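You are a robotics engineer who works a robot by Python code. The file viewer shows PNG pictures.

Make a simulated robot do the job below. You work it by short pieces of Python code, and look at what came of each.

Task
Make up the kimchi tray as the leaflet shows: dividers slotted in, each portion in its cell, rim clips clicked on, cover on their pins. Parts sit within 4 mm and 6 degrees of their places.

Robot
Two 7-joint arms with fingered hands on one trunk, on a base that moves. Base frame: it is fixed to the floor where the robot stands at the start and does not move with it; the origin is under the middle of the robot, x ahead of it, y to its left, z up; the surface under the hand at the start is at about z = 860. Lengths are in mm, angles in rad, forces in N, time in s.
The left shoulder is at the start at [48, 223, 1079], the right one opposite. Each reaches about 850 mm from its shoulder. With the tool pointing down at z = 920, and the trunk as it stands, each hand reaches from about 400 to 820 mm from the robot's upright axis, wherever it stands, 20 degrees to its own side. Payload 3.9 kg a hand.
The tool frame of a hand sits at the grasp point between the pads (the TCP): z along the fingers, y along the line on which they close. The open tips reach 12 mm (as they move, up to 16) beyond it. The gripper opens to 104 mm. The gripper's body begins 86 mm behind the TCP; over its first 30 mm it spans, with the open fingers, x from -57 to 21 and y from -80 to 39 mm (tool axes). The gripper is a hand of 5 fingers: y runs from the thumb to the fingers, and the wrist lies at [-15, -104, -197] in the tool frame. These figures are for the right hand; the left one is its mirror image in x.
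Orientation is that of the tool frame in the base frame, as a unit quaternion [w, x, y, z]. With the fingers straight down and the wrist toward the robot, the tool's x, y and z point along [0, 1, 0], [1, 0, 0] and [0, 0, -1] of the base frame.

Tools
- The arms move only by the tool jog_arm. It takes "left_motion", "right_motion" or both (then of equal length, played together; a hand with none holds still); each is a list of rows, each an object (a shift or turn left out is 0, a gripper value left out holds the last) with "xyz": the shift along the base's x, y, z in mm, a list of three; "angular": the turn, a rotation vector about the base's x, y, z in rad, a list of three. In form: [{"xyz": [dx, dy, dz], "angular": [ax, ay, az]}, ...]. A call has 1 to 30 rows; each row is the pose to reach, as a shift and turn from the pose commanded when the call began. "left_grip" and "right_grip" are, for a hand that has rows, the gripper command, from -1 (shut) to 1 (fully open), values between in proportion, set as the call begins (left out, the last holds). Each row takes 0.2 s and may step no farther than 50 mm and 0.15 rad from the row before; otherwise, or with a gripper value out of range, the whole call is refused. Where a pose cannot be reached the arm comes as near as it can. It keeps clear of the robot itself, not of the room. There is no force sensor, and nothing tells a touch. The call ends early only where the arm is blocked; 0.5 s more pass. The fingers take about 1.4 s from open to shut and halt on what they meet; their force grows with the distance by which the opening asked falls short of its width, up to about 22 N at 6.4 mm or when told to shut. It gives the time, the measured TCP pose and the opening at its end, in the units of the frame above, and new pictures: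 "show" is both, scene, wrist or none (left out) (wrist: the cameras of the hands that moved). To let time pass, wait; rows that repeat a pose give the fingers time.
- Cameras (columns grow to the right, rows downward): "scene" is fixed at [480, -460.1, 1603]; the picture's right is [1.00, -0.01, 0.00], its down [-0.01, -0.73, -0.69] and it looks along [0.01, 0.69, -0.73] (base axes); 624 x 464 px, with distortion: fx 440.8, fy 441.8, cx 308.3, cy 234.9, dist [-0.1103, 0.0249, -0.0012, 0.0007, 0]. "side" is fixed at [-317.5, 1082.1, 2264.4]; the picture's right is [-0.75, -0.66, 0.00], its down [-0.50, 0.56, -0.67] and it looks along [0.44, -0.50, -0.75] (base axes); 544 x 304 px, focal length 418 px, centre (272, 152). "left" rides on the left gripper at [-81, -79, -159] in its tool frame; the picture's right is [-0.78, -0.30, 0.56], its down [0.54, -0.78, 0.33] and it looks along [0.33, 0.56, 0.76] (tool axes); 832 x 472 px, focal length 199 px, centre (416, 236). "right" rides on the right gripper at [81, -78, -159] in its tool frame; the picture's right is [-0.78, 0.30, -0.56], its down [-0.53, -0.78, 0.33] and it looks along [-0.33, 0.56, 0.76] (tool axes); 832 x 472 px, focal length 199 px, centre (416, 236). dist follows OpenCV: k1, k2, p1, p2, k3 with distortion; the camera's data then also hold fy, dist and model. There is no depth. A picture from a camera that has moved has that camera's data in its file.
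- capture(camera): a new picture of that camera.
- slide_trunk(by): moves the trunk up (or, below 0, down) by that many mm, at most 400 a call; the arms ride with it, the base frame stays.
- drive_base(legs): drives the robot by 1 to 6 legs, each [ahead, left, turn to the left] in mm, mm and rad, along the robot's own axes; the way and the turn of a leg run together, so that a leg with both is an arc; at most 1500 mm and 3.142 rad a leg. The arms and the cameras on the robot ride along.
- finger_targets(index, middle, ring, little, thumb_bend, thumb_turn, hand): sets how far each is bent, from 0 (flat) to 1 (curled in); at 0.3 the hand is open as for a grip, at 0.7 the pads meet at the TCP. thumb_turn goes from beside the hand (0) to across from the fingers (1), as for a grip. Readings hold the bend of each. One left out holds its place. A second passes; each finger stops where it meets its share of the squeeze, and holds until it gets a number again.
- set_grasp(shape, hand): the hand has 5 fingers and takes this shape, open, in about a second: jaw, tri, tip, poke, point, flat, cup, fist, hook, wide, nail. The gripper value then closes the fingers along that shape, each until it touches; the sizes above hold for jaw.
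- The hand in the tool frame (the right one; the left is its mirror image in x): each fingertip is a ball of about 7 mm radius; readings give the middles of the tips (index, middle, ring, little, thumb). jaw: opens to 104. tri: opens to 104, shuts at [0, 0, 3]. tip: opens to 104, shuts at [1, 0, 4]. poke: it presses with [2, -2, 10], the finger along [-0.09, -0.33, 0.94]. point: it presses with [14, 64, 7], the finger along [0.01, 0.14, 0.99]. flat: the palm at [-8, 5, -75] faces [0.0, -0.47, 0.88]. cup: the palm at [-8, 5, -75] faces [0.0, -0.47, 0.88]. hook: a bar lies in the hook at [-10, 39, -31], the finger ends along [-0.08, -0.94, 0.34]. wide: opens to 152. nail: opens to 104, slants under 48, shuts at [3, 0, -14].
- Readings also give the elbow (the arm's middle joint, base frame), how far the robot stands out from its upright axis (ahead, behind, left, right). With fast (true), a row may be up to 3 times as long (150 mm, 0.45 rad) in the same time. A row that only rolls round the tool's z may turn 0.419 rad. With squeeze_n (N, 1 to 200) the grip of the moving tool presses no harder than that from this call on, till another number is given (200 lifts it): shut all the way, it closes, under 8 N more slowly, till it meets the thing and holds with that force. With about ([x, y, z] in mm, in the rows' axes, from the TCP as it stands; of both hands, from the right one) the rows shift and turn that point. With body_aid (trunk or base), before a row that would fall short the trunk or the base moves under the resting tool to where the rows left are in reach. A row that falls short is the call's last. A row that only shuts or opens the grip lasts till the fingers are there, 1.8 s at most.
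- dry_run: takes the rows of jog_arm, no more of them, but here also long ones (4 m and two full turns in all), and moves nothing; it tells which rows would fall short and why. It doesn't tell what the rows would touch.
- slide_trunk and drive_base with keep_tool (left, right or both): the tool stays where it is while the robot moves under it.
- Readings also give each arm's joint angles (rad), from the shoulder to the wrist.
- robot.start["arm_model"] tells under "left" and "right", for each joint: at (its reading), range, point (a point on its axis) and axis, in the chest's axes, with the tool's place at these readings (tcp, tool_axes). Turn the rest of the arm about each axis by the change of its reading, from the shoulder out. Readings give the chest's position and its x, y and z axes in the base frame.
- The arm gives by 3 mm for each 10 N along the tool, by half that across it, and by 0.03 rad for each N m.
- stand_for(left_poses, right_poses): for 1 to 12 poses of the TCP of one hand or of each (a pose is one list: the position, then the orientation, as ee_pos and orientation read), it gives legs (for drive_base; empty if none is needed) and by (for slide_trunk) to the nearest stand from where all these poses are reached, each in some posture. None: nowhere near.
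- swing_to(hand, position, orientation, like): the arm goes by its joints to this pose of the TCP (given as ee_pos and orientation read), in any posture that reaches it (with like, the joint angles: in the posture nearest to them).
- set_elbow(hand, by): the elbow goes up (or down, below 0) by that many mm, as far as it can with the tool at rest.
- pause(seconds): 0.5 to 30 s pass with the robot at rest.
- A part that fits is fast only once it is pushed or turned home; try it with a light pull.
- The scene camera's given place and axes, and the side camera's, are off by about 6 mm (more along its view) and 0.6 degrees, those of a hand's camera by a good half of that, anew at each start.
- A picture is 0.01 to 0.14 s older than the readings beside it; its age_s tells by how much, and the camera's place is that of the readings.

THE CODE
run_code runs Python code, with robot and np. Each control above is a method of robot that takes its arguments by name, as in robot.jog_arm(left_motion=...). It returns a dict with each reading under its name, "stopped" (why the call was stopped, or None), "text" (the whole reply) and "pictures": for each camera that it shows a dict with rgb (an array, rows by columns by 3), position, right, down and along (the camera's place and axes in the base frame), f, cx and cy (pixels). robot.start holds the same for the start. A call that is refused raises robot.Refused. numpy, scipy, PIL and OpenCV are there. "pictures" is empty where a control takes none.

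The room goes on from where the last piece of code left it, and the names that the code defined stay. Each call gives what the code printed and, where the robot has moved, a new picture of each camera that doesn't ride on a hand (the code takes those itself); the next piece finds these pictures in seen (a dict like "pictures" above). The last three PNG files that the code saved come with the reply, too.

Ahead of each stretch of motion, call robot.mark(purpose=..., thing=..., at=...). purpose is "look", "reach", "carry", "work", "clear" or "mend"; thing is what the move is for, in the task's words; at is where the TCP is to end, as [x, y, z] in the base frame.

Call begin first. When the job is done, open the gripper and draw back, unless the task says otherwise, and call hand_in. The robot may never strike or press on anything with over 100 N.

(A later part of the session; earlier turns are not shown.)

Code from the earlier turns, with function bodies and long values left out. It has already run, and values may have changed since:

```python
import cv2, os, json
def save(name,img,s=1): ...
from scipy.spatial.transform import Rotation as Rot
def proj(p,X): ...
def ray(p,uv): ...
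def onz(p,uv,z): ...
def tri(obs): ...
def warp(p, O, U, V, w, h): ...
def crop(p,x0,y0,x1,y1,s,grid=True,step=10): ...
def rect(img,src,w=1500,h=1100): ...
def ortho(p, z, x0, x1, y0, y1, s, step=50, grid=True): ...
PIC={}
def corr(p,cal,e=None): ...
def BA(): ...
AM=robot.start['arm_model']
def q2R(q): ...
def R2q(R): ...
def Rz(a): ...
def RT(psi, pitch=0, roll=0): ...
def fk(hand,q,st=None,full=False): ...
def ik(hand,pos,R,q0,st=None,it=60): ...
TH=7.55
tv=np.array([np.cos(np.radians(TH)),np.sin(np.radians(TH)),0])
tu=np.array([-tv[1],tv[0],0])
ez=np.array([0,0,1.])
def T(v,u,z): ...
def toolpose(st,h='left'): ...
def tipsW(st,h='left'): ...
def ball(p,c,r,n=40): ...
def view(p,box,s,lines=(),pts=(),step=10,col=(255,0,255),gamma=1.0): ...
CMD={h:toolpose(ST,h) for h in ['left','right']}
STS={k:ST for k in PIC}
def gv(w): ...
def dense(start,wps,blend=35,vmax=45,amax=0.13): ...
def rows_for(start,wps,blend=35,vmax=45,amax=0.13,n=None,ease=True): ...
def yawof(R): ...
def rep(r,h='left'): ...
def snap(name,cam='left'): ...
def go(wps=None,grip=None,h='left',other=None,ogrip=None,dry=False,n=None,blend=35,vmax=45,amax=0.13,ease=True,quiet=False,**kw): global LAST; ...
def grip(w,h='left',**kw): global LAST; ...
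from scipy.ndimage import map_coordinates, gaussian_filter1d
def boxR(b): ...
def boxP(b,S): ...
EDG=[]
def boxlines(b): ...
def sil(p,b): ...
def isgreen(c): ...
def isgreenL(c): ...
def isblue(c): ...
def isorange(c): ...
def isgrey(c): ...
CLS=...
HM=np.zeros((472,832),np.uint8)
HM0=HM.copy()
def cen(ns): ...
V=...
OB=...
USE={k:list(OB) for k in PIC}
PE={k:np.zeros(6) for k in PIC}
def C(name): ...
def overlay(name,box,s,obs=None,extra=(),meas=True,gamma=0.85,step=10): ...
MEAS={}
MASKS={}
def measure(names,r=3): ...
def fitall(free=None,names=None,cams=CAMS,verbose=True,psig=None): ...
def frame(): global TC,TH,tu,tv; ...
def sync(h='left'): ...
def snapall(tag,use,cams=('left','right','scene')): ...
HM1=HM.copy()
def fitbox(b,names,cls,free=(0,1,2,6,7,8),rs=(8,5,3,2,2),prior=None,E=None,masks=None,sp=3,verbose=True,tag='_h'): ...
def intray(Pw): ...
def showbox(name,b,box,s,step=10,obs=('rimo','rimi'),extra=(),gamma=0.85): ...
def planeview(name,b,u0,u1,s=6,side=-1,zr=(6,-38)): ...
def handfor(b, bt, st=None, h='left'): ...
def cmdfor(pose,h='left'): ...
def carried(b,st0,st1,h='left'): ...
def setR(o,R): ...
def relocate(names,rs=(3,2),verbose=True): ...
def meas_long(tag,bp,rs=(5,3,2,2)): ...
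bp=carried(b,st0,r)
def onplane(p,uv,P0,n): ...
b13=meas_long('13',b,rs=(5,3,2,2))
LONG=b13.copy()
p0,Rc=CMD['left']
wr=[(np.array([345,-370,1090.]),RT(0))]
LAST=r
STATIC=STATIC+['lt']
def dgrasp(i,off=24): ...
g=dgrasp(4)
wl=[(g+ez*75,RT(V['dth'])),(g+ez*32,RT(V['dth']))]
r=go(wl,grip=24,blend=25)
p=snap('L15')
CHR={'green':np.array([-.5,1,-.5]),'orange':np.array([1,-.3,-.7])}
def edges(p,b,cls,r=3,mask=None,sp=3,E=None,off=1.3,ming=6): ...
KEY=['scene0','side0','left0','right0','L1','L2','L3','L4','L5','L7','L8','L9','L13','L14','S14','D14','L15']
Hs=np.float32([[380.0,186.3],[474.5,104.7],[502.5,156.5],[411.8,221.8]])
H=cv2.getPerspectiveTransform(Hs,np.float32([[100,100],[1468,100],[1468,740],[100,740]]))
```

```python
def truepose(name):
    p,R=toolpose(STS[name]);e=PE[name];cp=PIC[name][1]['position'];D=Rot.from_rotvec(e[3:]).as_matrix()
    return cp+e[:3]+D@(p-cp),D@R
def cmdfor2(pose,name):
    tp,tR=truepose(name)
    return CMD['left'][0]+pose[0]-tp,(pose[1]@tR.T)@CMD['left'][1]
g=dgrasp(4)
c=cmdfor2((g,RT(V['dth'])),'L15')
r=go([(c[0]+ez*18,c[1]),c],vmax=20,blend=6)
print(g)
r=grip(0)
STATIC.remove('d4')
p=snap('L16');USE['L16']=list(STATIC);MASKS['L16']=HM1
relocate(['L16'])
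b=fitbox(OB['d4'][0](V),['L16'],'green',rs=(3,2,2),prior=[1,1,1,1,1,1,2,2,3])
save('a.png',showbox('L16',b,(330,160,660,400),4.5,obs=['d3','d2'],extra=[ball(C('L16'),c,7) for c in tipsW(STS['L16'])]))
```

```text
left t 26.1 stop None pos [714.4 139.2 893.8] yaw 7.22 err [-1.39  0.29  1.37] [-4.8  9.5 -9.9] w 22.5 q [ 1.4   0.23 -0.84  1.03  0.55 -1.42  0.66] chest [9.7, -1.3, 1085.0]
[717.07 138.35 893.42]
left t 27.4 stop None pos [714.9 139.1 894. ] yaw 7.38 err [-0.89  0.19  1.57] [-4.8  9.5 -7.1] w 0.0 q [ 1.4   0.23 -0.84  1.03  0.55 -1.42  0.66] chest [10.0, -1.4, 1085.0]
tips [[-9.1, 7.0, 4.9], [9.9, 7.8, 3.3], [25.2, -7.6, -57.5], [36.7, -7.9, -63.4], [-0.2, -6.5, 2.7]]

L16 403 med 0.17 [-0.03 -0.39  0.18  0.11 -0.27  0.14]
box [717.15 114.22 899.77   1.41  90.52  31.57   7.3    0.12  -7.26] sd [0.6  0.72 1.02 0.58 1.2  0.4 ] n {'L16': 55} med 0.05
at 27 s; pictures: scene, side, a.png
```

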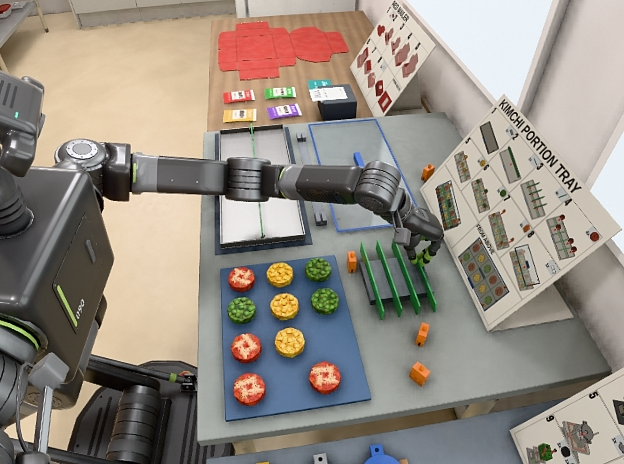

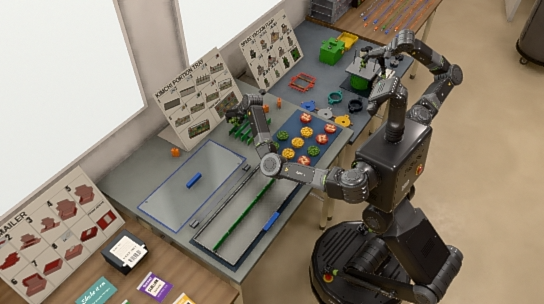

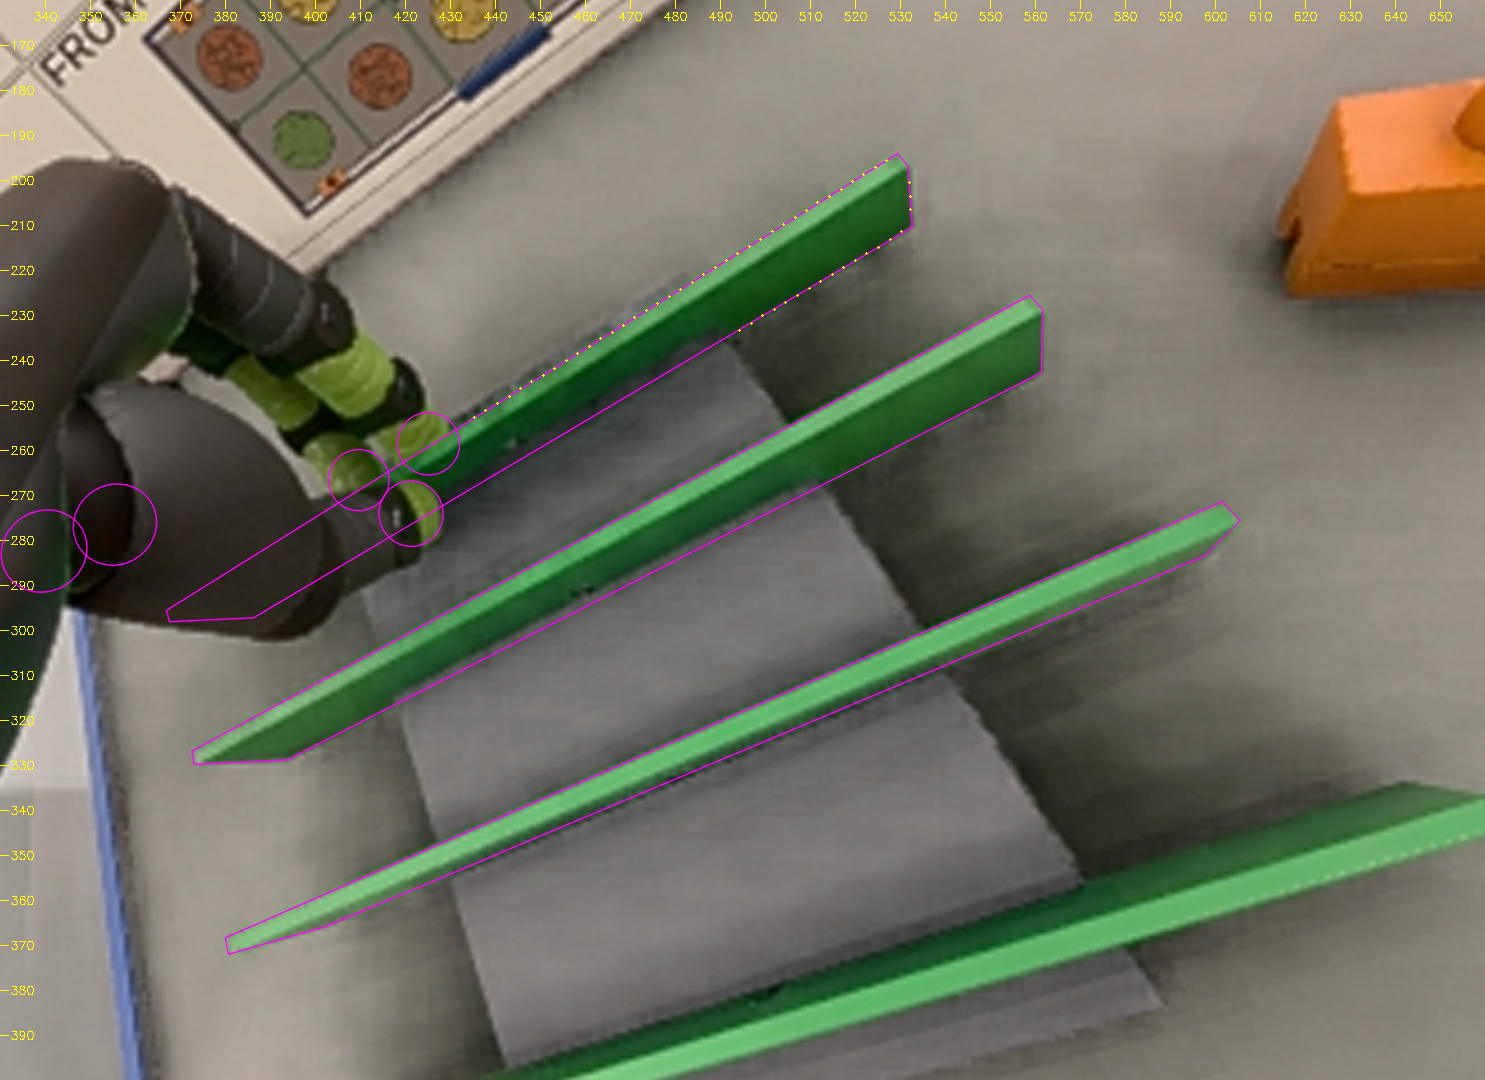

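```python
DB=np.array(OB['d4'][0](V),float)
def dtarget(u,clear,bb):
    bt=np.array(bb,float);bt[:3]=np.array([V['Tx'],V['Ty'],0])+u*tu+ez*(V['tz']+16.3+clear+bb[5]);bt[6:]=[TH-90,0,0];return bt
b0=b.copy();b0[8]=-3;b0[:2]+=1.0*tv[:2]
st0=LAST
tgt=cmdfor(handfor(b0,dtarget(134.4,9,b0)))
p0,Rc=CMD['left']
wl=[(p0+1.5*tv+ez*12,Rc),(p0+1.5*tv+ez*75,Rc),(tgt[0]+ez*25,tgt[1]),tgt]
go(wl,dry=True,blend=22)
robot.mark(purpose='carry',thing='cross divider',at=(tgt[0]-ez*40).tolist())
r=go(wl,blend=22)
print(r['left_fingertips'])
def snapLS(tag,cams=('left','scene')):
    for c in cams:
        n={'left':'L','scene':'S','side':'D','right':'R'}[c]+tag;snap(n,c);USE[n]=list(STATIC);PE[n]=np.zeros(6)
    MASKS['L'+tag]=HM1
snapLS('17');relocate(['L17'],(5,3,2))
bp=carried(b0,st0,r);print(bp)
b=fitbox(bp,['L17','S17'],'green',rs=(10,6,3,2,2))
save('a.png',showbox('L17',b,(0,0,832,472),2,50,obs=STATIC))
save('b.png',showbox('S17',b,(200,100,330,200),8,obs=STATIC))
```

```text
16 rows: every row is in reach
left fingertips at the last pose, as now bent (base frame): [[358.0, 567.0, 929.0], [376.0, 569.0, 931.0], [390.0, 582.0, 991.0], [402.0, 584.0, 997.0], [365.0, 581.0, 931.0]]
left t 31.8 stop None pos [368.2 575.  934.6] yaw -82.20 err [2.19 0.64 0.44] [ 5.9  2.5 -1.6] w 0.0 q [ 1.03  1.41 -0.52  1.13  1.92 -1.96 -1.59] chest [9.0, 1.7, 1082.6]
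[[-11.1, 5.1, 5.2], [5.9, 7.2, 3.5], [26.3, -3.4, -66.0], [38.0, -5.7, -70.3], [-1.4, -6.6, 1.1]]
Traceback (most recent call last):
  File "code31", line 18, in <module>
    snapLS('17');relocate(['L17'],(5,3,2))
                 ~~~~~~~~^^^^^^^^^^^^^^^^^
  File "code18", line 28, in relocate
    measure(names,rr);fitall(free=[],names=names,cams=[],verbose=verbose and rr==rs[-1])
                      ~~~~~~^^^^^^^^^^^^^^^^^^^^^^^^^^^^^^^^^^^^^^^^^^^^^^^^^^^^^^^^^^^^
  File "code13", line 37, in fitall
    r=np.concatenate(res(x))
ValueError: need at least one array to concatenate
at 32 s; pictures: scene, side
```

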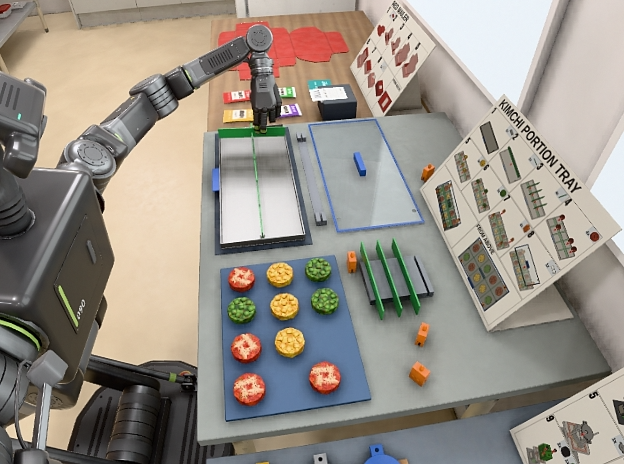

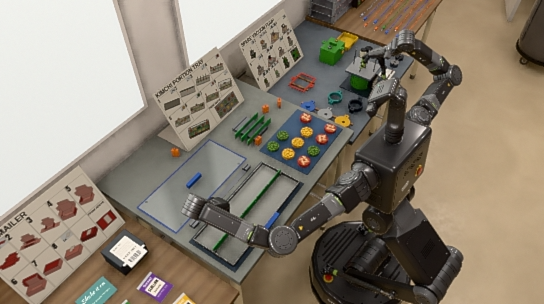

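```python
print(PE['L17'],{k:v for k,v in PIC['L17'][1].items() if k!='rgb'},PIC['L17'][0],USE['L17'])
save('a.png',PIC['L17'][1]['rgb'],2)
print([(o,len(MEAS[('L17',o)][0])) for o in USE['L17']])
```

```text
[0. 0. 0. 0. 0. 0.] {'position': array([ 277.3,  633.4, 1097.5]), 'right': array([-0.82,  0.22, -0.54]), 'down': array([ 0.42,  0.86, -0.29]), 'along': array([ 0.4 , -0.46, -0.79]), 'f': 199.0, 'cx': 416.0, 'cy': 236.0, 'age_s': 0.035} left ['rimo', 'rimi', 'mat', 'board', 'cover', 'd1', 'k1', 'd2', 'k2', 'd3', 'k3', 'k4', 'lt']
[('rimo', 0), ('rimi', 0), ('mat', 0), ('board', 0), ('cover', 0), ('d1', 0), ('k1', 0), ('d2', 0), ('k2', 0), ('d3', 0), ('k3', 0), ('k4', 0), ('lt', 0)]
at 32 s; pictures: a.png
```

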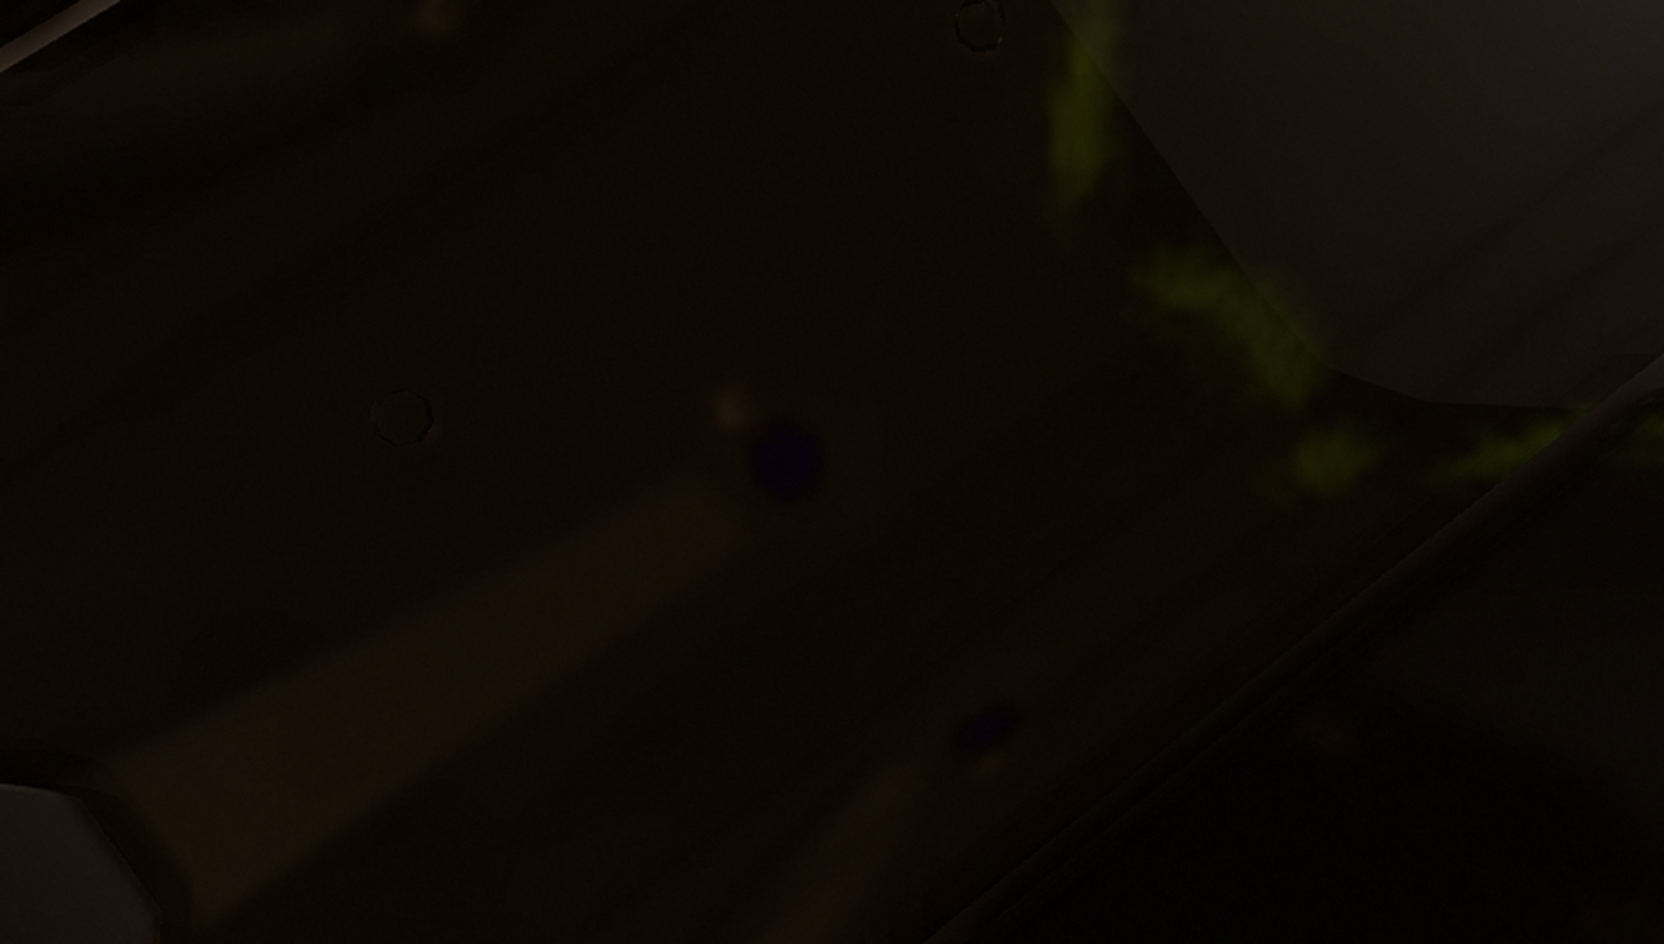

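```python
def segdist(a,b,c,d):
    t=np.linspace(0,1,25)[:,None];A=a+(b-a)*t;B=c+(d-c)*t
    return np.linalg.norm(A[:,None]-B[None],axis=2).min()
CAMT=np.array([-81,-79,-159.])
def selfmotion(hand,pos,R,q0,st=None,n=40,step=0.06):
    rg=np.array(AM[hand]['range']);out=[]
    for sg in(-1,1):
        q=np.array(q0,float);prev=None;lst=[]
        for i in range(n):
            for k in range(6 if i else 40):
                p,Rt,pts,axs=fk(hand,q,st,True);U,_,Vt=np.linalg.svd(R@Rt.T)
                e=np.r_[pos-p,300*Rot.from_matrix(U@Vt).as_rotvec()];J=np.vstack([np.cross(axs,p-pts).T,300*axs.T])
                dq=J.T@np.linalg.solve(J@J.T+np.eye(6),e);q=q+dq*min(1,0.2/max(1e-9,np.abs(dq).max()))
            cam=pos+R@(CAMT*([1,1,1] if hand=='left' else [-1,1,1]))
            m=np.min(np.minimum(q-rg[:,0],rg[:,1]-q))
            if np.linalg.norm(e)<2: lst.append((q.copy(),pts[3],m,segdist(pts[3],pts[5],cam,pos)))
            nv=np.linalg.svd(J)[2][-1]
            if prev is None: nv*=sg
            elif nv@prev<0: nv=-nv
            prev=nv;q=q+nv*step
        out=lst[::-1] if sg<0 else out+lst[1:]
    return out
tp,tR=toolpose(LAST)
print(LAST['left_elbow'])
for q,el,m,d in selfmotion('left',tp,tR,LAST['left_joint angles'],LAST,n=24,step=0.12)[::2]: print(q.round(2),el.round(),round(m,2),round(d))
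```

```text
[109.0, 543.0, 1052.3]
[ 2.73  1.4  -2.63  1.12  2.3  -1.72 -1.74] [  95.  544. 1125.] -0.06 36
[ 2.6   1.43 -2.44  1.12  2.24 -1.75 -1.72] [  95.  545. 1114.] 0.13 32
[ 2.46  1.45 -2.25  1.12  2.21 -1.78 -1.7 ] [  96.  546. 1107.] 0.23 30
[ 2.31  1.46 -2.07  1.12  2.17 -1.79 -1.69] [  96.  547. 1101.] 0.21 28
[ 2.15  1.47 -1.89  1.12  2.15 -1.81 -1.67] [  97.  547. 1096.] 0.2 26
[ 2.    1.47 -1.71  1.12  2.12 -1.82 -1.67] [  98.  547. 1091.] 0.18 24
[ 1.84  1.47 -1.53  1.12  2.1  -1.84 -1.66] [  98.  547. 1087.] 0.17 23
[ 1.69  1.47 -1.35  1.12  2.08 -1.85 -1.65] [  99.  547. 1082.] 0.15 22
[ 1.53  1.47 -1.16  1.12  2.06 -1.87 -1.64] [ 100.  547. 1078.] 0.14 20
[ 1.38  1.46 -0.98  1.12  2.03 -1.89 -1.63] [ 102.  546. 1072.] 0.12 18
[ 1.24  1.44 -0.8   1.12  1.99 -1.91 -1.62] [ 104.  546. 1066.] 0.1 17
[ 1.1   1.42 -0.61  1.12  1.95 -1.94 -1.6 ] [ 106.  545. 1058.] 0.07 14
[ 0.98  1.38 -0.42  1.12  1.89 -1.98 -1.59] [ 111.  543. 1046.] 0.03 12
[ 0.89  1.33 -0.24  1.12  1.8  -2.04 -1.57] [ 118.  540. 1031.] -0.03 11
[ 0.85  1.25 -0.07  1.12  1.69 -2.12 -1.55] [ 130.  534. 1013.] -0.11 12
[ 0.85  1.17  0.08  1.12  1.55 -2.22 -1.55] [146. 525. 995.] -0.21 13
[ 0.88  1.08  0.2   1.12  1.39 -2.31 -1.56] [164. 513. 980.] -0.3 15
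[ 0.92  0.99  0.31  1.12  1.23 -2.4  -1.59] [183. 501. 969.] -0.4 18
[ 0.97  0.92  0.41  1.12  1.05 -2.48 -1.65] [202. 488. 963.] -0.47 24
[ 1.02  0.85  0.49  1.12  0.87 -2.55 -1.73] [220. 476. 960.] -0.54 29
[ 1.07  0.8   0.57  1.12  0.68 -2.6  -1.82] [235. 464. 960.] -0.59 35
[ 1.11  0.75  0.63  1.12  0.49 -2.63 -1.93] [249. 454. 962.] -0.62 40
[ 1.16  0.7   0.7   1.12  0.3  -2.65 -2.04] [262. 445. 966.] -0.65 46
[ 1.2   0.66  0.75  1.12  0.11 -2.67 -2.16] [273. 436. 971.] -0.66 52
at 32 s; pictures: none, as the robot has not moved
```

```python
def lifted(dz,dx=0,dy=0):
    s=dict(LAST);s['chest position']=list(np.array(LAST['chest position'])+[dx,dy,dz]);return s
def clr(hand,q,pos,R,st):
    p,Rt,pts,axs=fk(hand,q,st,True);cam=pos+R@(CAMT*([1,1,1] if hand=='left' else [-1,1,1]));return segdist(pts[3],pts[5],cam,pos)
tests=[('d3',dgrasp(3),TH),('d1',dgrasp(1),TH)]
for u in [134,45,-45,-134]: tests.append(('dpl%d'%u,T(24,u,930),TH-90))
for v in [-46,46]:
    for u in [-180,0,180]:
        for ps in [TH-45,TH+45]: tests.append(('cell%d,%d'%(v,u),T(v,u,880),ps))
for pp in [[345,105],[375,-130],[513,-110],[505,130]]:
    for ps in [TH-45,TH]: tests.append(('por',pp+[880],ps))
for v in [-94,94]:
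    for u in [-185,185]: tests.append(('clip%d,%d'%(v,u),T(v,u,900),TH))
tests+=[('c1',[577,147,890],4),('c2',[694,-32,890],-24),('c3',[674,-110,890],43),('cov',[628,488,885],TH)]
for n,p_,ps in tests:
    o=''
    for dz in [0,120,180]:
        st=lifted(dz);q,e,m,el=ik('left',np.array(p_,float),RT(ps),[0.8,1.3,-0.4,1.8,1.3,-1.4,0.3],st)
        o+=' | m=%.2f clr=%3d elz=%d'%(m,clr('left',q,np.array(p_,float),RT(ps),st),el[2]) if e<5 else ' | no %-19d'%e
    print('%-14s'%n,np.round(p_),'%4d'%round(ps),o)
```

```text
d3             [682. 134. 893.]    7  | m=0.64 clr=106 elz=1038 | m=0.73 clr=106 elz=1063 | m=0.68 clr=106 elz=1091
d1             [610. 125. 893.]    7  | m=0.61 clr=106 elz=1070 | m=0.63 clr=106 elz=1066 | m=0.70 clr=106 elz=1074
dpl134         [363. 575. 930.]  -83  | m=0.14 clr= 22 elz=1076 | m=0.35 clr= 48 elz=1156 | m=0.40 clr= 57 elz=1184
dpl45          [375. 487. 930.]  -83  | m=0.31 clr= 30 elz=1067 | m=0.52 clr= 51 elz=1150 | m=0.56 clr= 57 elz=1175
dpl-45         [386. 398. 930.]  -83  | m=0.44 clr= 53 elz=1054 | m=0.63 clr= 62 elz=1130 | m=0.68 clr= 66 elz=1160
dpl-134        [398. 309. 930.]  -83  | m=0.54 clr= 74 elz=1039 | m=0.64 clr= 77 elz=1107 | m=0.71 clr= 79 elz=1140
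cell-46,-180   [334. 255. 880.]  -38  | m=0.02 clr=106 elz=1117 | m=0.12 clr=106 elz=1159 | m=0.23 clr=106 elz=1173
cell-46,-180   [334. 255. 880.]   52  | no 26                  | m=0.05 clr=106 elz=1148 | m=0.07 clr=106 elz=1111
cell-46,0      [311. 433. 880.]  -38  | m=0.39 clr=102 elz=1105 | m=0.47 clr=106 elz=1235 | m=0.57 clr=106 elz=1278
cell-46,0      [311. 433. 880.]   52  | m=0.00 clr=106 elz=1190 | m=0.10 clr=106 elz=1225 | m=0.21 clr=106 elz=1237
cell-46,180    [288. 612. 880.]  -38  | m=0.64 clr= 70 elz=1066 | m=0.54 clr= 86 elz=1181 | m=0.27 clr= 95 elz=1247
cell-46,180    [288. 612. 880.]   52  | m=0.44 clr=106 elz=1183 | m=0.52 clr=106 elz=1284 | m=0.61 clr=106 elz=1309
cell46,-180    [426. 267. 880.]  -38  | m=0.33 clr=106 elz=1008 | m=0.41 clr=106 elz=1079 | m=0.51 clr=106 elz=1112
cell46,-180    [426. 267. 880.]   52  | m=0.25 clr=106 elz=1143 | m=0.27 clr=106 elz=1154 | m=0.26 clr=106 elz=1139
cell46,0       [402. 445. 880.]  -38  | m=0.66 clr=103 elz=1111 | m=0.73 clr=106 elz=1209 | m=0.82 clr=106 elz=1217
cell46,0       [402. 445. 880.]   52  | m=0.29 clr=106 elz=1063 | m=0.38 clr=106 elz=1139 | m=0.47 clr=106 elz=1158
cell46,180     [379. 623. 880.]  -38  | m=0.63 clr= 73 elz=1090 | m=0.39 clr= 87 elz=1188 | m=0.78 clr= 74 elz=1132
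cell46,180     [379. 623. 880.]   52  | m=0.64 clr=106 elz=1174 | m=0.75 clr=106 elz=1243 | m=0.84 clr=106 elz=1258
por            [345 105 880]  -38  | no 9                   | m=0.08 clr=106 elz=1021 | m=0.20 clr=106 elz=1040
por            [345 105 880]    7  | no 14                  | m=0.07 clr=106 elz=1115 | m=0.19 clr=106 elz=961
por            [ 375 -130  880]  -38  | m=0.51 clr=106 elz=1093 | m=0.53 clr=106 elz=1049 | m=0.53 clr=106 elz=1033
por            [ 375 -130  880]    7  | m=0.23 clr=106 elz=1175 | m=0.24 clr=106 elz=1150 | m=0.20 clr=106 elz=1075
por            [ 513 -110  880]  -38  | m=0.57 clr=106 elz=1036 | m=0.54 clr=106 elz=1046 | m=0.51 clr=106 elz=1066
por            [ 513 -110  880]    7  | m=0.36 clr=106 elz=1122 | m=0.36 clr=106 elz=1110 | m=0.34 clr=106 elz=1098
por            [505 130 880]  -38  | m=0.55 clr=106 elz=1001 | m=0.63 clr=106 elz=1027 | m=0.72 clr=106 elz=1053
por            [505 130 880]    7  | m=0.47 clr=106 elz=1094 | m=0.53 clr=106 elz=1075 | m=0.56 clr=106 elz=1060
clip-94,-185   [287. 243. 900.]    7  | no 157                 | no 122                 | no 42                 
clip-94,185    [240. 610. 900.]    7  | m=0.31 clr=106 elz=1088 | m=0.42 clr=106 elz=1244 | m=0.52 clr=106 elz=1287
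clip94,-185    [474. 268. 900.]    7  | m=0.32 clr=106 elz=1056 | m=0.38 clr=106 elz=1079 | m=0.46 clr=106 elz=1093
clip94,185     [426. 635. 900.]    7  | m=0.82 clr=106 elz=1119 | m=0.91 clr=106 elz=1214 | m=1.03 clr=106 elz=1237
c1             [577 147 890]    4  | m=0.62 clr=106 elz=1065 | m=0.64 clr=106 elz=1061 | m=0.71 clr=106 elz=1067
c2             [694 -32 890]  -24  | m=0.43 clr=106 elz=1042 | m=0.39 clr=106 elz=1098 | m=0.33 clr=106 elz=1138
c3             [ 674 -110  890]   43  | no 150                 | no 161                 | no 185                
cov            [628 488 885]    7  | m=0.78 clr=106 elz=1002 | m=0.98 clr=106 elz=1063 | m=0.96 clr=106 elz=1101
at 32 s; pictures: none, as the robot has not moved
```

```python
robot.mark(purpose='carry',thing='cross divider',at=(toolpose(LAST)[0]-ez*40).tolist())
pre=LAST
r=robot.slide_trunk(by=170,keep_tool='left');LAST=r
print(r['text'])
sync();sync('right')
snapLS('18')
save('a.png',overlay('L18',(0,0,832,472),2,step=50))
```

```text
time: 35.0
left_ee_pos: [368.0, 574.9, 934.4]
left_orientation: [-0.027, 0.997, 0.068, -0.003]
left_gripper_width: 0.0
left_shape: tri
left_bend: [0.69, 0.7, 1.0, 1.0, 0.71, 1.0]
left_fingertips: [[-11.1, 5.1, 5.2], [6.7, 7.7, 3.1], [26.3, -3.4, -66.0], [38.0, -5.7, -70.3], [-1.4, -6.6, 1.1]]
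left_joint angles: [0.716, 1.21, -0.646, 0.897, 1.861, -1.662, -1.866]
left_elbow: [108.2, 524.4, 1168.1]
right_ee_pos: [343.9, -369.5, 1261.0]
right_orientation: [-0.001, 0.707, 0.708, 0.0]
right_gripper_width: 103.9
right_shape: jaw
right_bend: [0.3, 0.3, 0.3, 0.3, 0.3, 0.97]
right_fingertips: [[6.2, 57.4, 3.1], [-11.2, 59.0, 3.7], [-28.2, 58.3, -0.4], [-43.1, 57.8, -19.2], [0.2, -58.7, 2.0]]
right_joint angles: [1.414, 1.424, -0.616, 2.108, -1.581, 1.756, -2.512]
right_elbow: [71.1, -546.1, 1262.0]
trunk travel left (down, up): [-370.0, 21.0]
robot x, y, heading: [0.4, -0.9, -0.001]
stands out: [434.0, 320.0, 731.0, 616.0]
chest position: [-28.5, 0.9, 1255.2]
chest axes: [[1.0, 0.0, -0.0025], [0.0, 1.0, -0.0006], [0.0025, 0.0006, 1.0]]
at 35 s; pictures: scene, side, a.png
```

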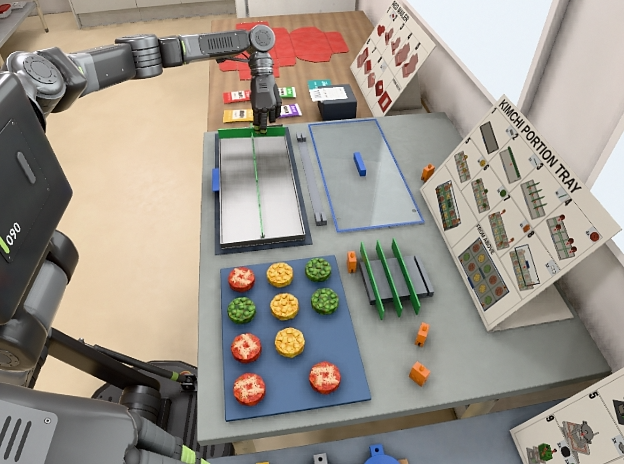

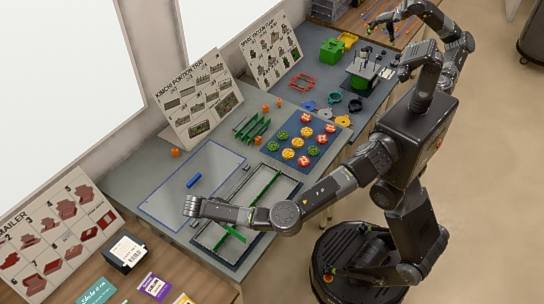

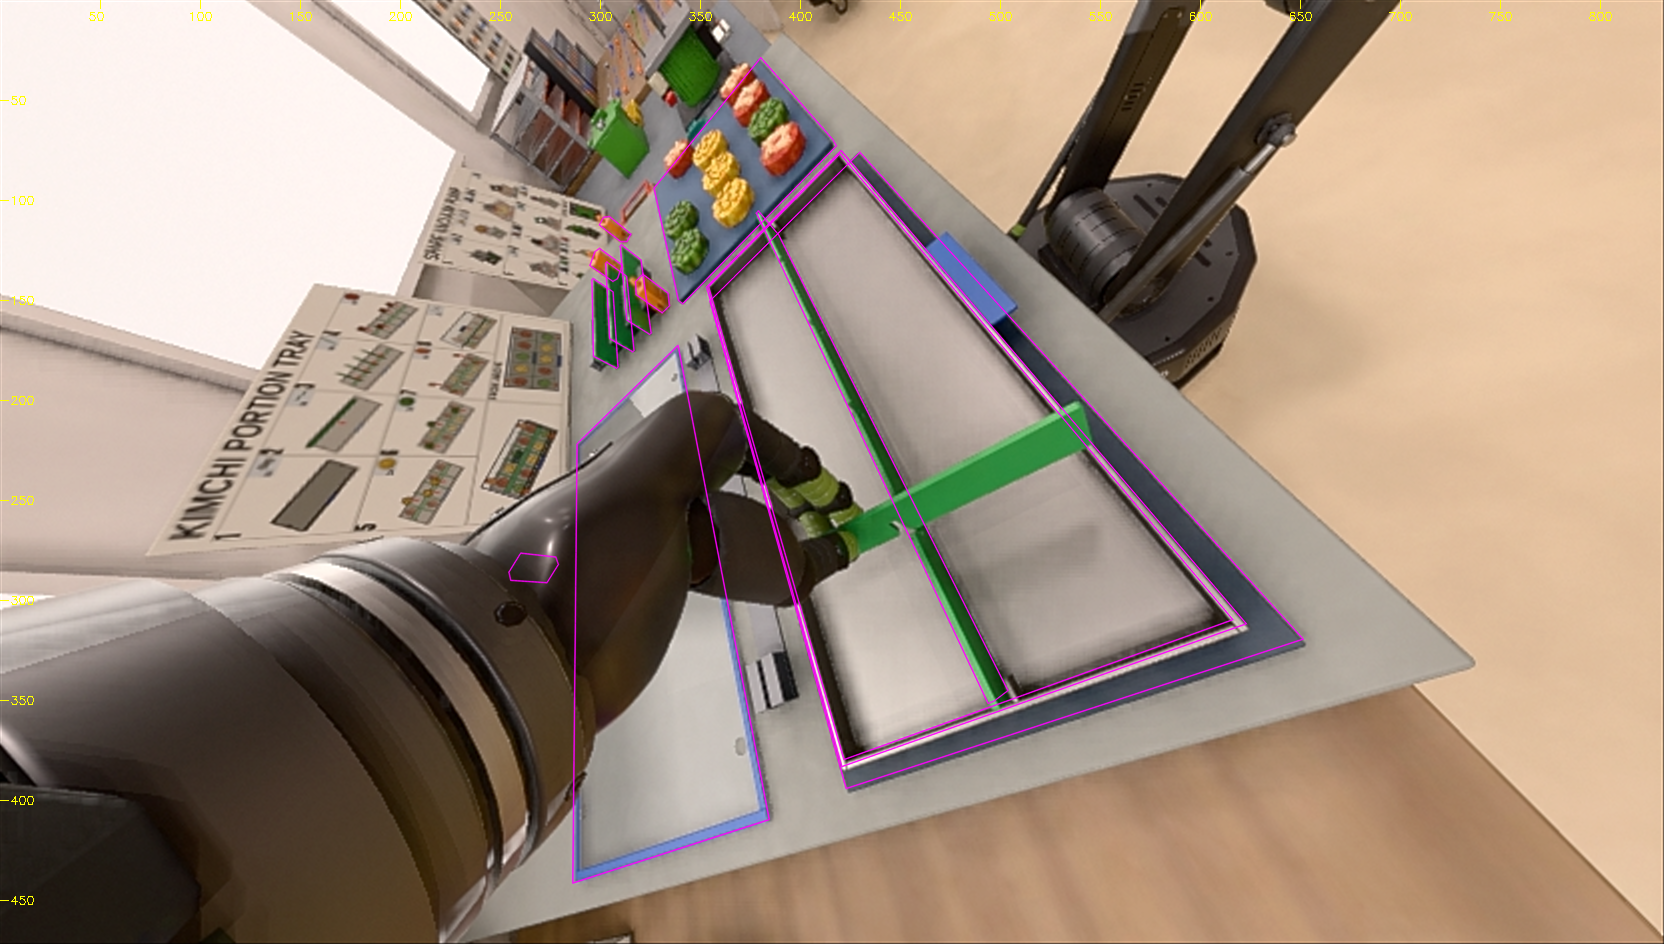

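```python
KEY+=['L16','L18','S18']
for rr in [5,3,2]:
    measure(['L18','S18'] if rr>2 else KEY,rr);fitall(names=KEY,verbose=rr==2)
frame()
bp=carried(b0,st0,LAST);bp[3:6]=[V['dt'],V['du'],V['dh']];print(bp)
b=fitbox(bp,['L18','S18'],'green',rs=(12,8,5,3,2,2))
print(intray(boxP(b,[[0,-1,-1],[0,0,-1],[0,1,-1]])))
save('a.png',showbox('L18',b,(390,170,660,400),5.5,obs=['rimo','rimi','lt']))
save('b.png',showbox('S18',b,(200,100,330,200),8,obs=STATIC))
```

```text
zt=863.60(1.03) th=7.43(0.06) tx=357.57(0.48) ty=439.72(0.47) tz=884.97(1.02) tv=94.78(0.10) tu=226.81(0.27) tw=2.57(0.02) mx=357.51(0.49) my=439.53(0.48) mz=864.57(1.03) mv=110.01(0.12) mu=239.32(0.30) mth=7.40(0.06) bx=442.65(0.66) by=-0.83(0.68) bz=870.20(1.05) bv=124.88(0.16) bu=164.29(0.22) bth=7.70(0.07) cx=629.30(0.52) cy=488.16(0.47) cz=867.01(1.04) cv=106.32(0.17) cu=227.14(0.30) cth=7.49(0.08) Lx=496.59(0.59) Ly=456.68(1.76) Lz=899.44(1.22) Lu=221.55(1.80) Lth=7.41(0.07) dt=1.43(0.04) dh=31.52(0.21) dz=900.05(1.04) du=90.46(0.17) dth=7.34(0.07) d1x=614.03(0.58) d1y=101.31(0.62) d2x=650.07(0.59) d2y=105.79(0.64) d3x=685.63(0.60) d3y=110.48(0.64) d4x=721.01(0.63) d4y=115.06(0.66) kv=7.38(0.08) ku=13.70(0.08) kz=901.06(1.05) k1x=577.95(0.57) k1y=147.35(0.58) k1th=3.74(0.65) k2x=694.98(0.69) k2y=-31.30(0.71) k2th=-24.50(0.68) k3x=675.33(0.76) k3y=-109.73(0.79) k3th=42.85(0.73) k4x=803.18(0.88) k4y=441.07(0.62) k4th=-56.40(1.38) Tx=358.40(0.53) Ty=440.26(0.96) Tz=900.32(1.43) Tth=7.40(0.07)
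left [ 0.24  2.49 -4.28] [-3.23 -0.54  1.12] sd [0.7  0.61 0.9  0.69 0.71 0.8 ]
right [ 1.22 -1.15  1.69] [ 0.89 -4.75  2.26] sd [1.14 0.97 1.09 1.47 1.83 1.43]
scene [-2.55 -6.52  9.37] [-2.59  1.6   6.82] sd [1.46 1.2  1.46 0.91 1.26 1.14]
side [-0.3  -0.32  9.28] [-4.4   8.22  1.29] sd [3.08 3.43 2.64 1.92 1.77 1.67]
scene0 752 med 0.18 [0. 0. 0. 0. 0. 0.]
side0 351 med 0.19 [0. 0. 0. 0. 0. 0.]
left0 940 med 0.14 [-0.08  0.07  0.96 -0.38 -0.71 -0.17]
right0 945 med 0.09 [ 0.14 -0.06 -0.01  0.23  0.05  0.01]
L1 789 med 0.10 [-0.09 -0.44  0.34  0.47 -0.39 -1.1 ]
L2 766 med 0.10 [ 0.27 -1.01  1.56 -1.24 -0.58  0.33]
L3 618 med 0.09 [-0.28  0.12 -0.22  0.04  0.54 -0.04]
L4 791 med 0.11 [ 0.2   0.62 -0.28  0.37 -0.04  0.13]
L5 712 med 0.12 [ 0.63  0.5  -0.16 -0.03  0.13 -0.65]
L7 735 med 0.13 [ 0.2   0.56 -0.83  0.35 -0.37 -0.17]
L8 724 med 0.13 [-0.08 -0.75  0.62 -0.93  0.09 -0.23]
L9 723 med 0.17 [-0.7   0.55 -1.41  1.03  0.07  0.35]
L13 775 med 0.16 [-0.23  0.02 -0.01 -0.07  0.27  1.5 ]
L14 1084 med 0.12 [-0.59 -0.23 -0.54 -0.47  0.75  0.84]
S14 808 med 0.17 [0. 0. 0. 0. 0. 0.]
D14 375 med 0.20 [0. 0. 0. 0. 0. 0.]
L15 501 med 0.16 [ 0.76  0.39 -0.59 -0.02 -0.04 -0.1 ]
L16 398 med 0.14 [-0.03 -0.24  0.03  0.13 -0.3   0.21]
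L18 712 med 0.14 [-0.11 -0.23  0.57  0.69 -0.63 -0.82]
S18 754 med 0.17 [0. 0. 0. 0. 0. 0.]
[343.31 571.2  940.16   1.43  90.46  31.52 -82.28   0.13  -0.22]
box [339.88 571.78 940.6    1.43  90.46  31.52 -87.08  -0.88   7.88] sd [0.19 0.16 0.24 0.15 0.26 0.25] n {'L18': 80, 'S18': 43} med 0.09
[[-90.78 144.6  910.76]
 [ -0.6  137.59 909.38]
 [ 89.57 130.58 908.  ]]
at 35 s; pictures: a.png, b.png
```

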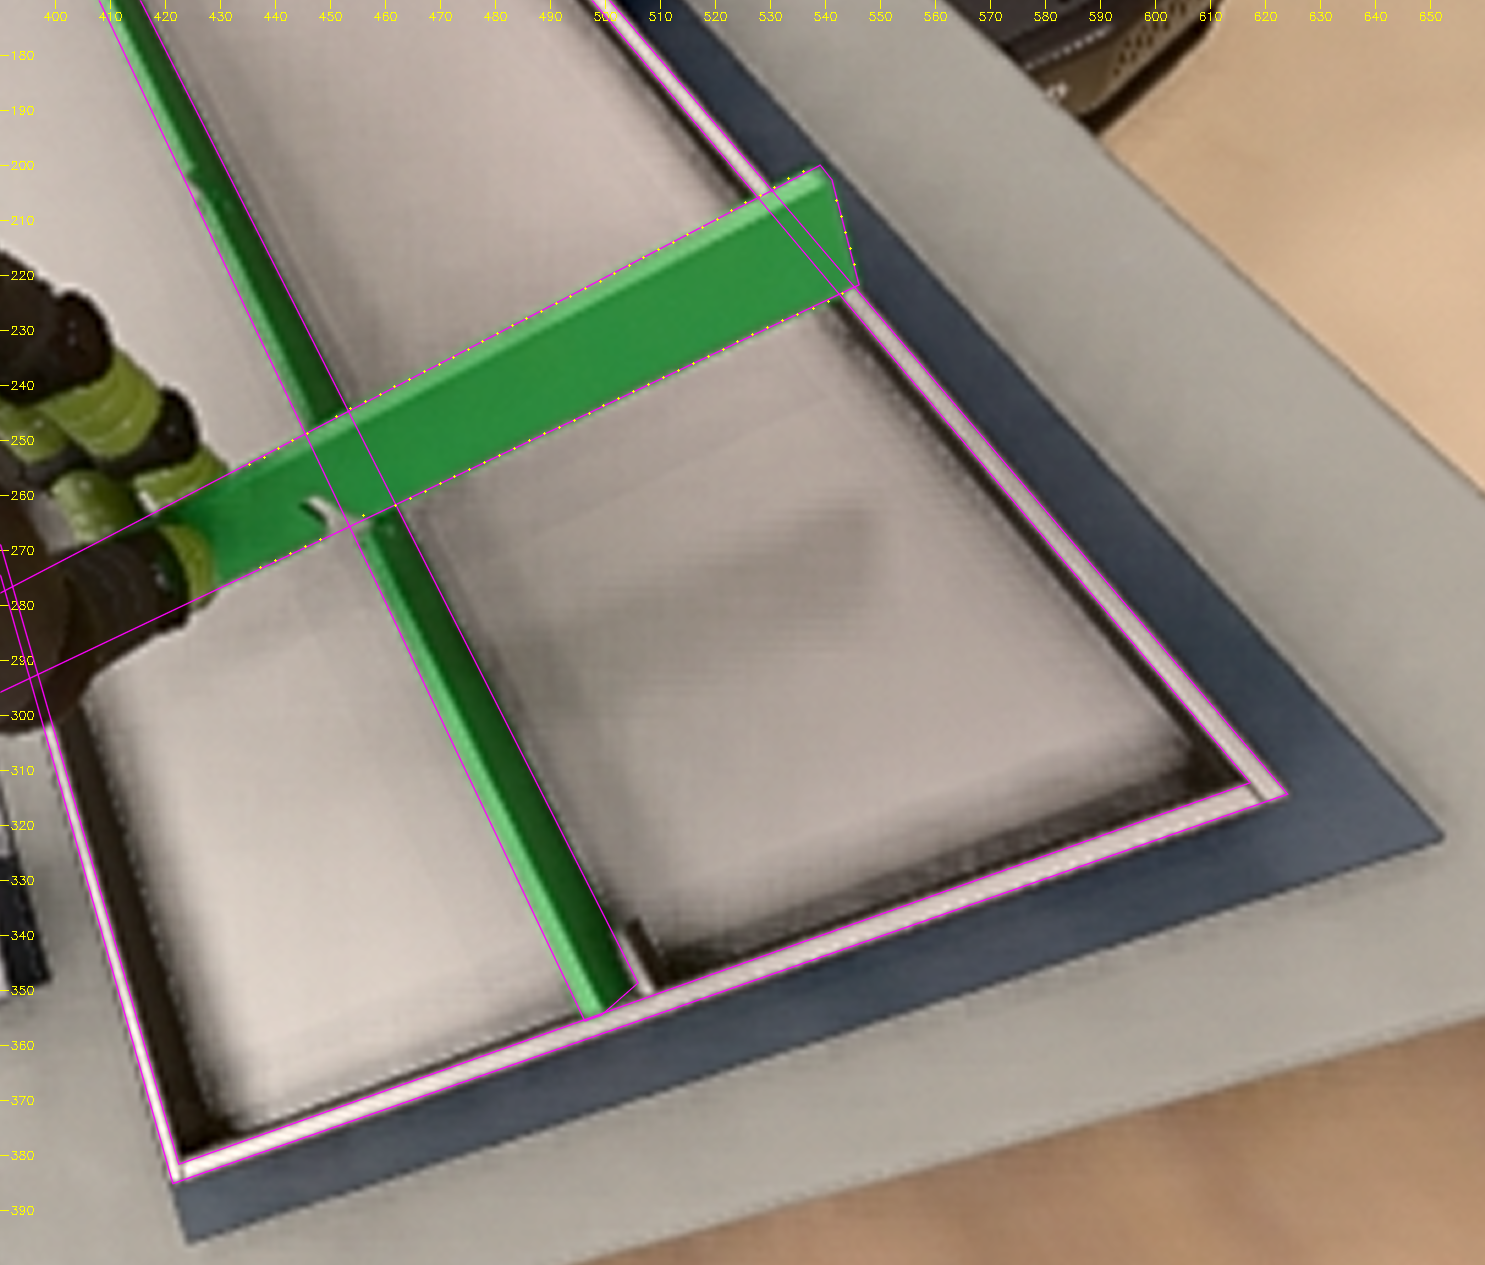

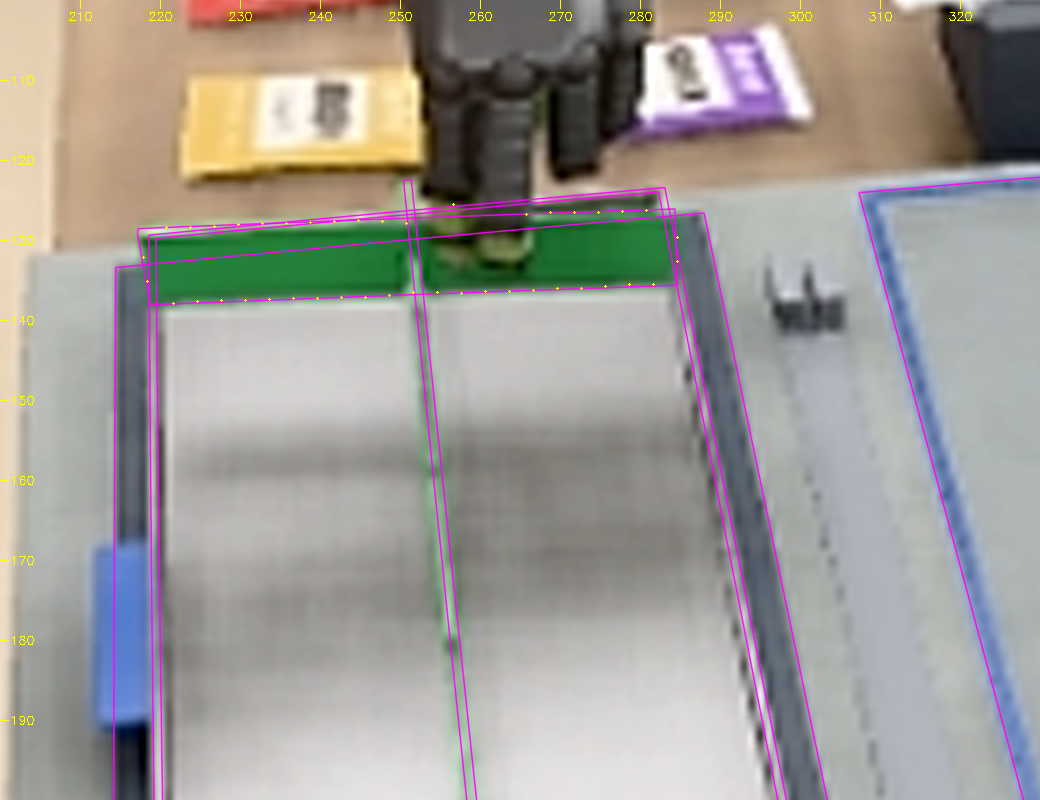

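```python
def notchT(u): 
    c=np.array([V['Tx'],V['Ty'],0]);return c+u*tu-0.4*tv
def dtarget(u,clear,bb):
    bt=np.array(bb,float);bt[:3]=notchT(u)+ez*(V['tz']+16.0+clear+bb[5]);bt[6:]=[TH-90,0,0];return bt
def handfor2(b,bt,name):
    tp,tR=truepose(name);D=boxR(bt)@boxR(b).T
    return CMD['left'][0]+(np.array(bt[:3])+D@(tp-np.array(b[:3])))-tp, D@CMD['left'][1]
def dreport(b,u):
    e=boxP(b,[[0,-1,-1],[0,0,-1],[0,1,-1],[0,0,1]])-notchT(u)
    print('near/mid/far bottom, top (v,u,z):',np.stack([e@tv,e@tu,e[:,2]],1).round(1).tolist())
def dmeas(tag,bp,u,rs=(5,3,2,2),show=True):
    snapLS(tag);relocate(['L'+tag],(4,2),verbose=False)
    b=fitbox(bp,['L'+tag,'S'+tag],'green',rs=rs);dreport(b,u)
    if show:
        nl=[[notchT(u)+ez*(V['tz']+16)+s*2.1*tu-4*tv,notchT(u)+ez*(V['tz']+16)+s*2.1*tu+4*tv] for s in(-1,1)]
        save('a.png',showbox('L'+tag,b,(400,180,580,300),8,obs=['rimo','rimi'],extra=nl))
    return b
def dalign(b,tag,u,clear,ntag,**kw):
    st0=LAST
    r=go([handfor2(b,dtarget(u,clear,b),'L'+tag)],amax=0.05,vmax=8,blend=0)
    return dmeas(ntag,carried(b,st0,r),u,**kw)
LTb=np.array(OB['lt'][0](V),float)
save('b.png',np.vstack([planeview('L18',LTb,-10,235,side=-1),planeview('L13',LTb,-235,10,side=-1),planeview('L13',LTb,-10,235,side=-1),planeview('L18',b,-100,145,side=-1)]))
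b=dalign(b,'18',134.4,3,'19')
```

```text
left t 36.5 stop None pos [368.  578.  929.1] yaw -77.94 err [-0.61 -0.06 -0.47] [-0.5  0.  -4.3] w 0.0 q [ 0.74  1.16 -0.61  0.71  1.93 -1.72 -1.93] chest [-28.4, 0.9, 1255.3]
box [333.36 563.1  927.82   1.43  90.46  31.52 -85.12  23.15  12.13] sd [1.15 0.95 0.65 1.5  1.03 1.68] n {'L19': 3, 'S19': 42} med 0.17
near/mid/far bottom, top (v,u,z): [[-78.9, 4.0, 864.2], [4.0, -3.5, 899.5], [87.0, -11.0, 934.8], [-8.5, -9.3, 927.8]]
at 36 s; pictures: scene, side, b.png, a.png
```

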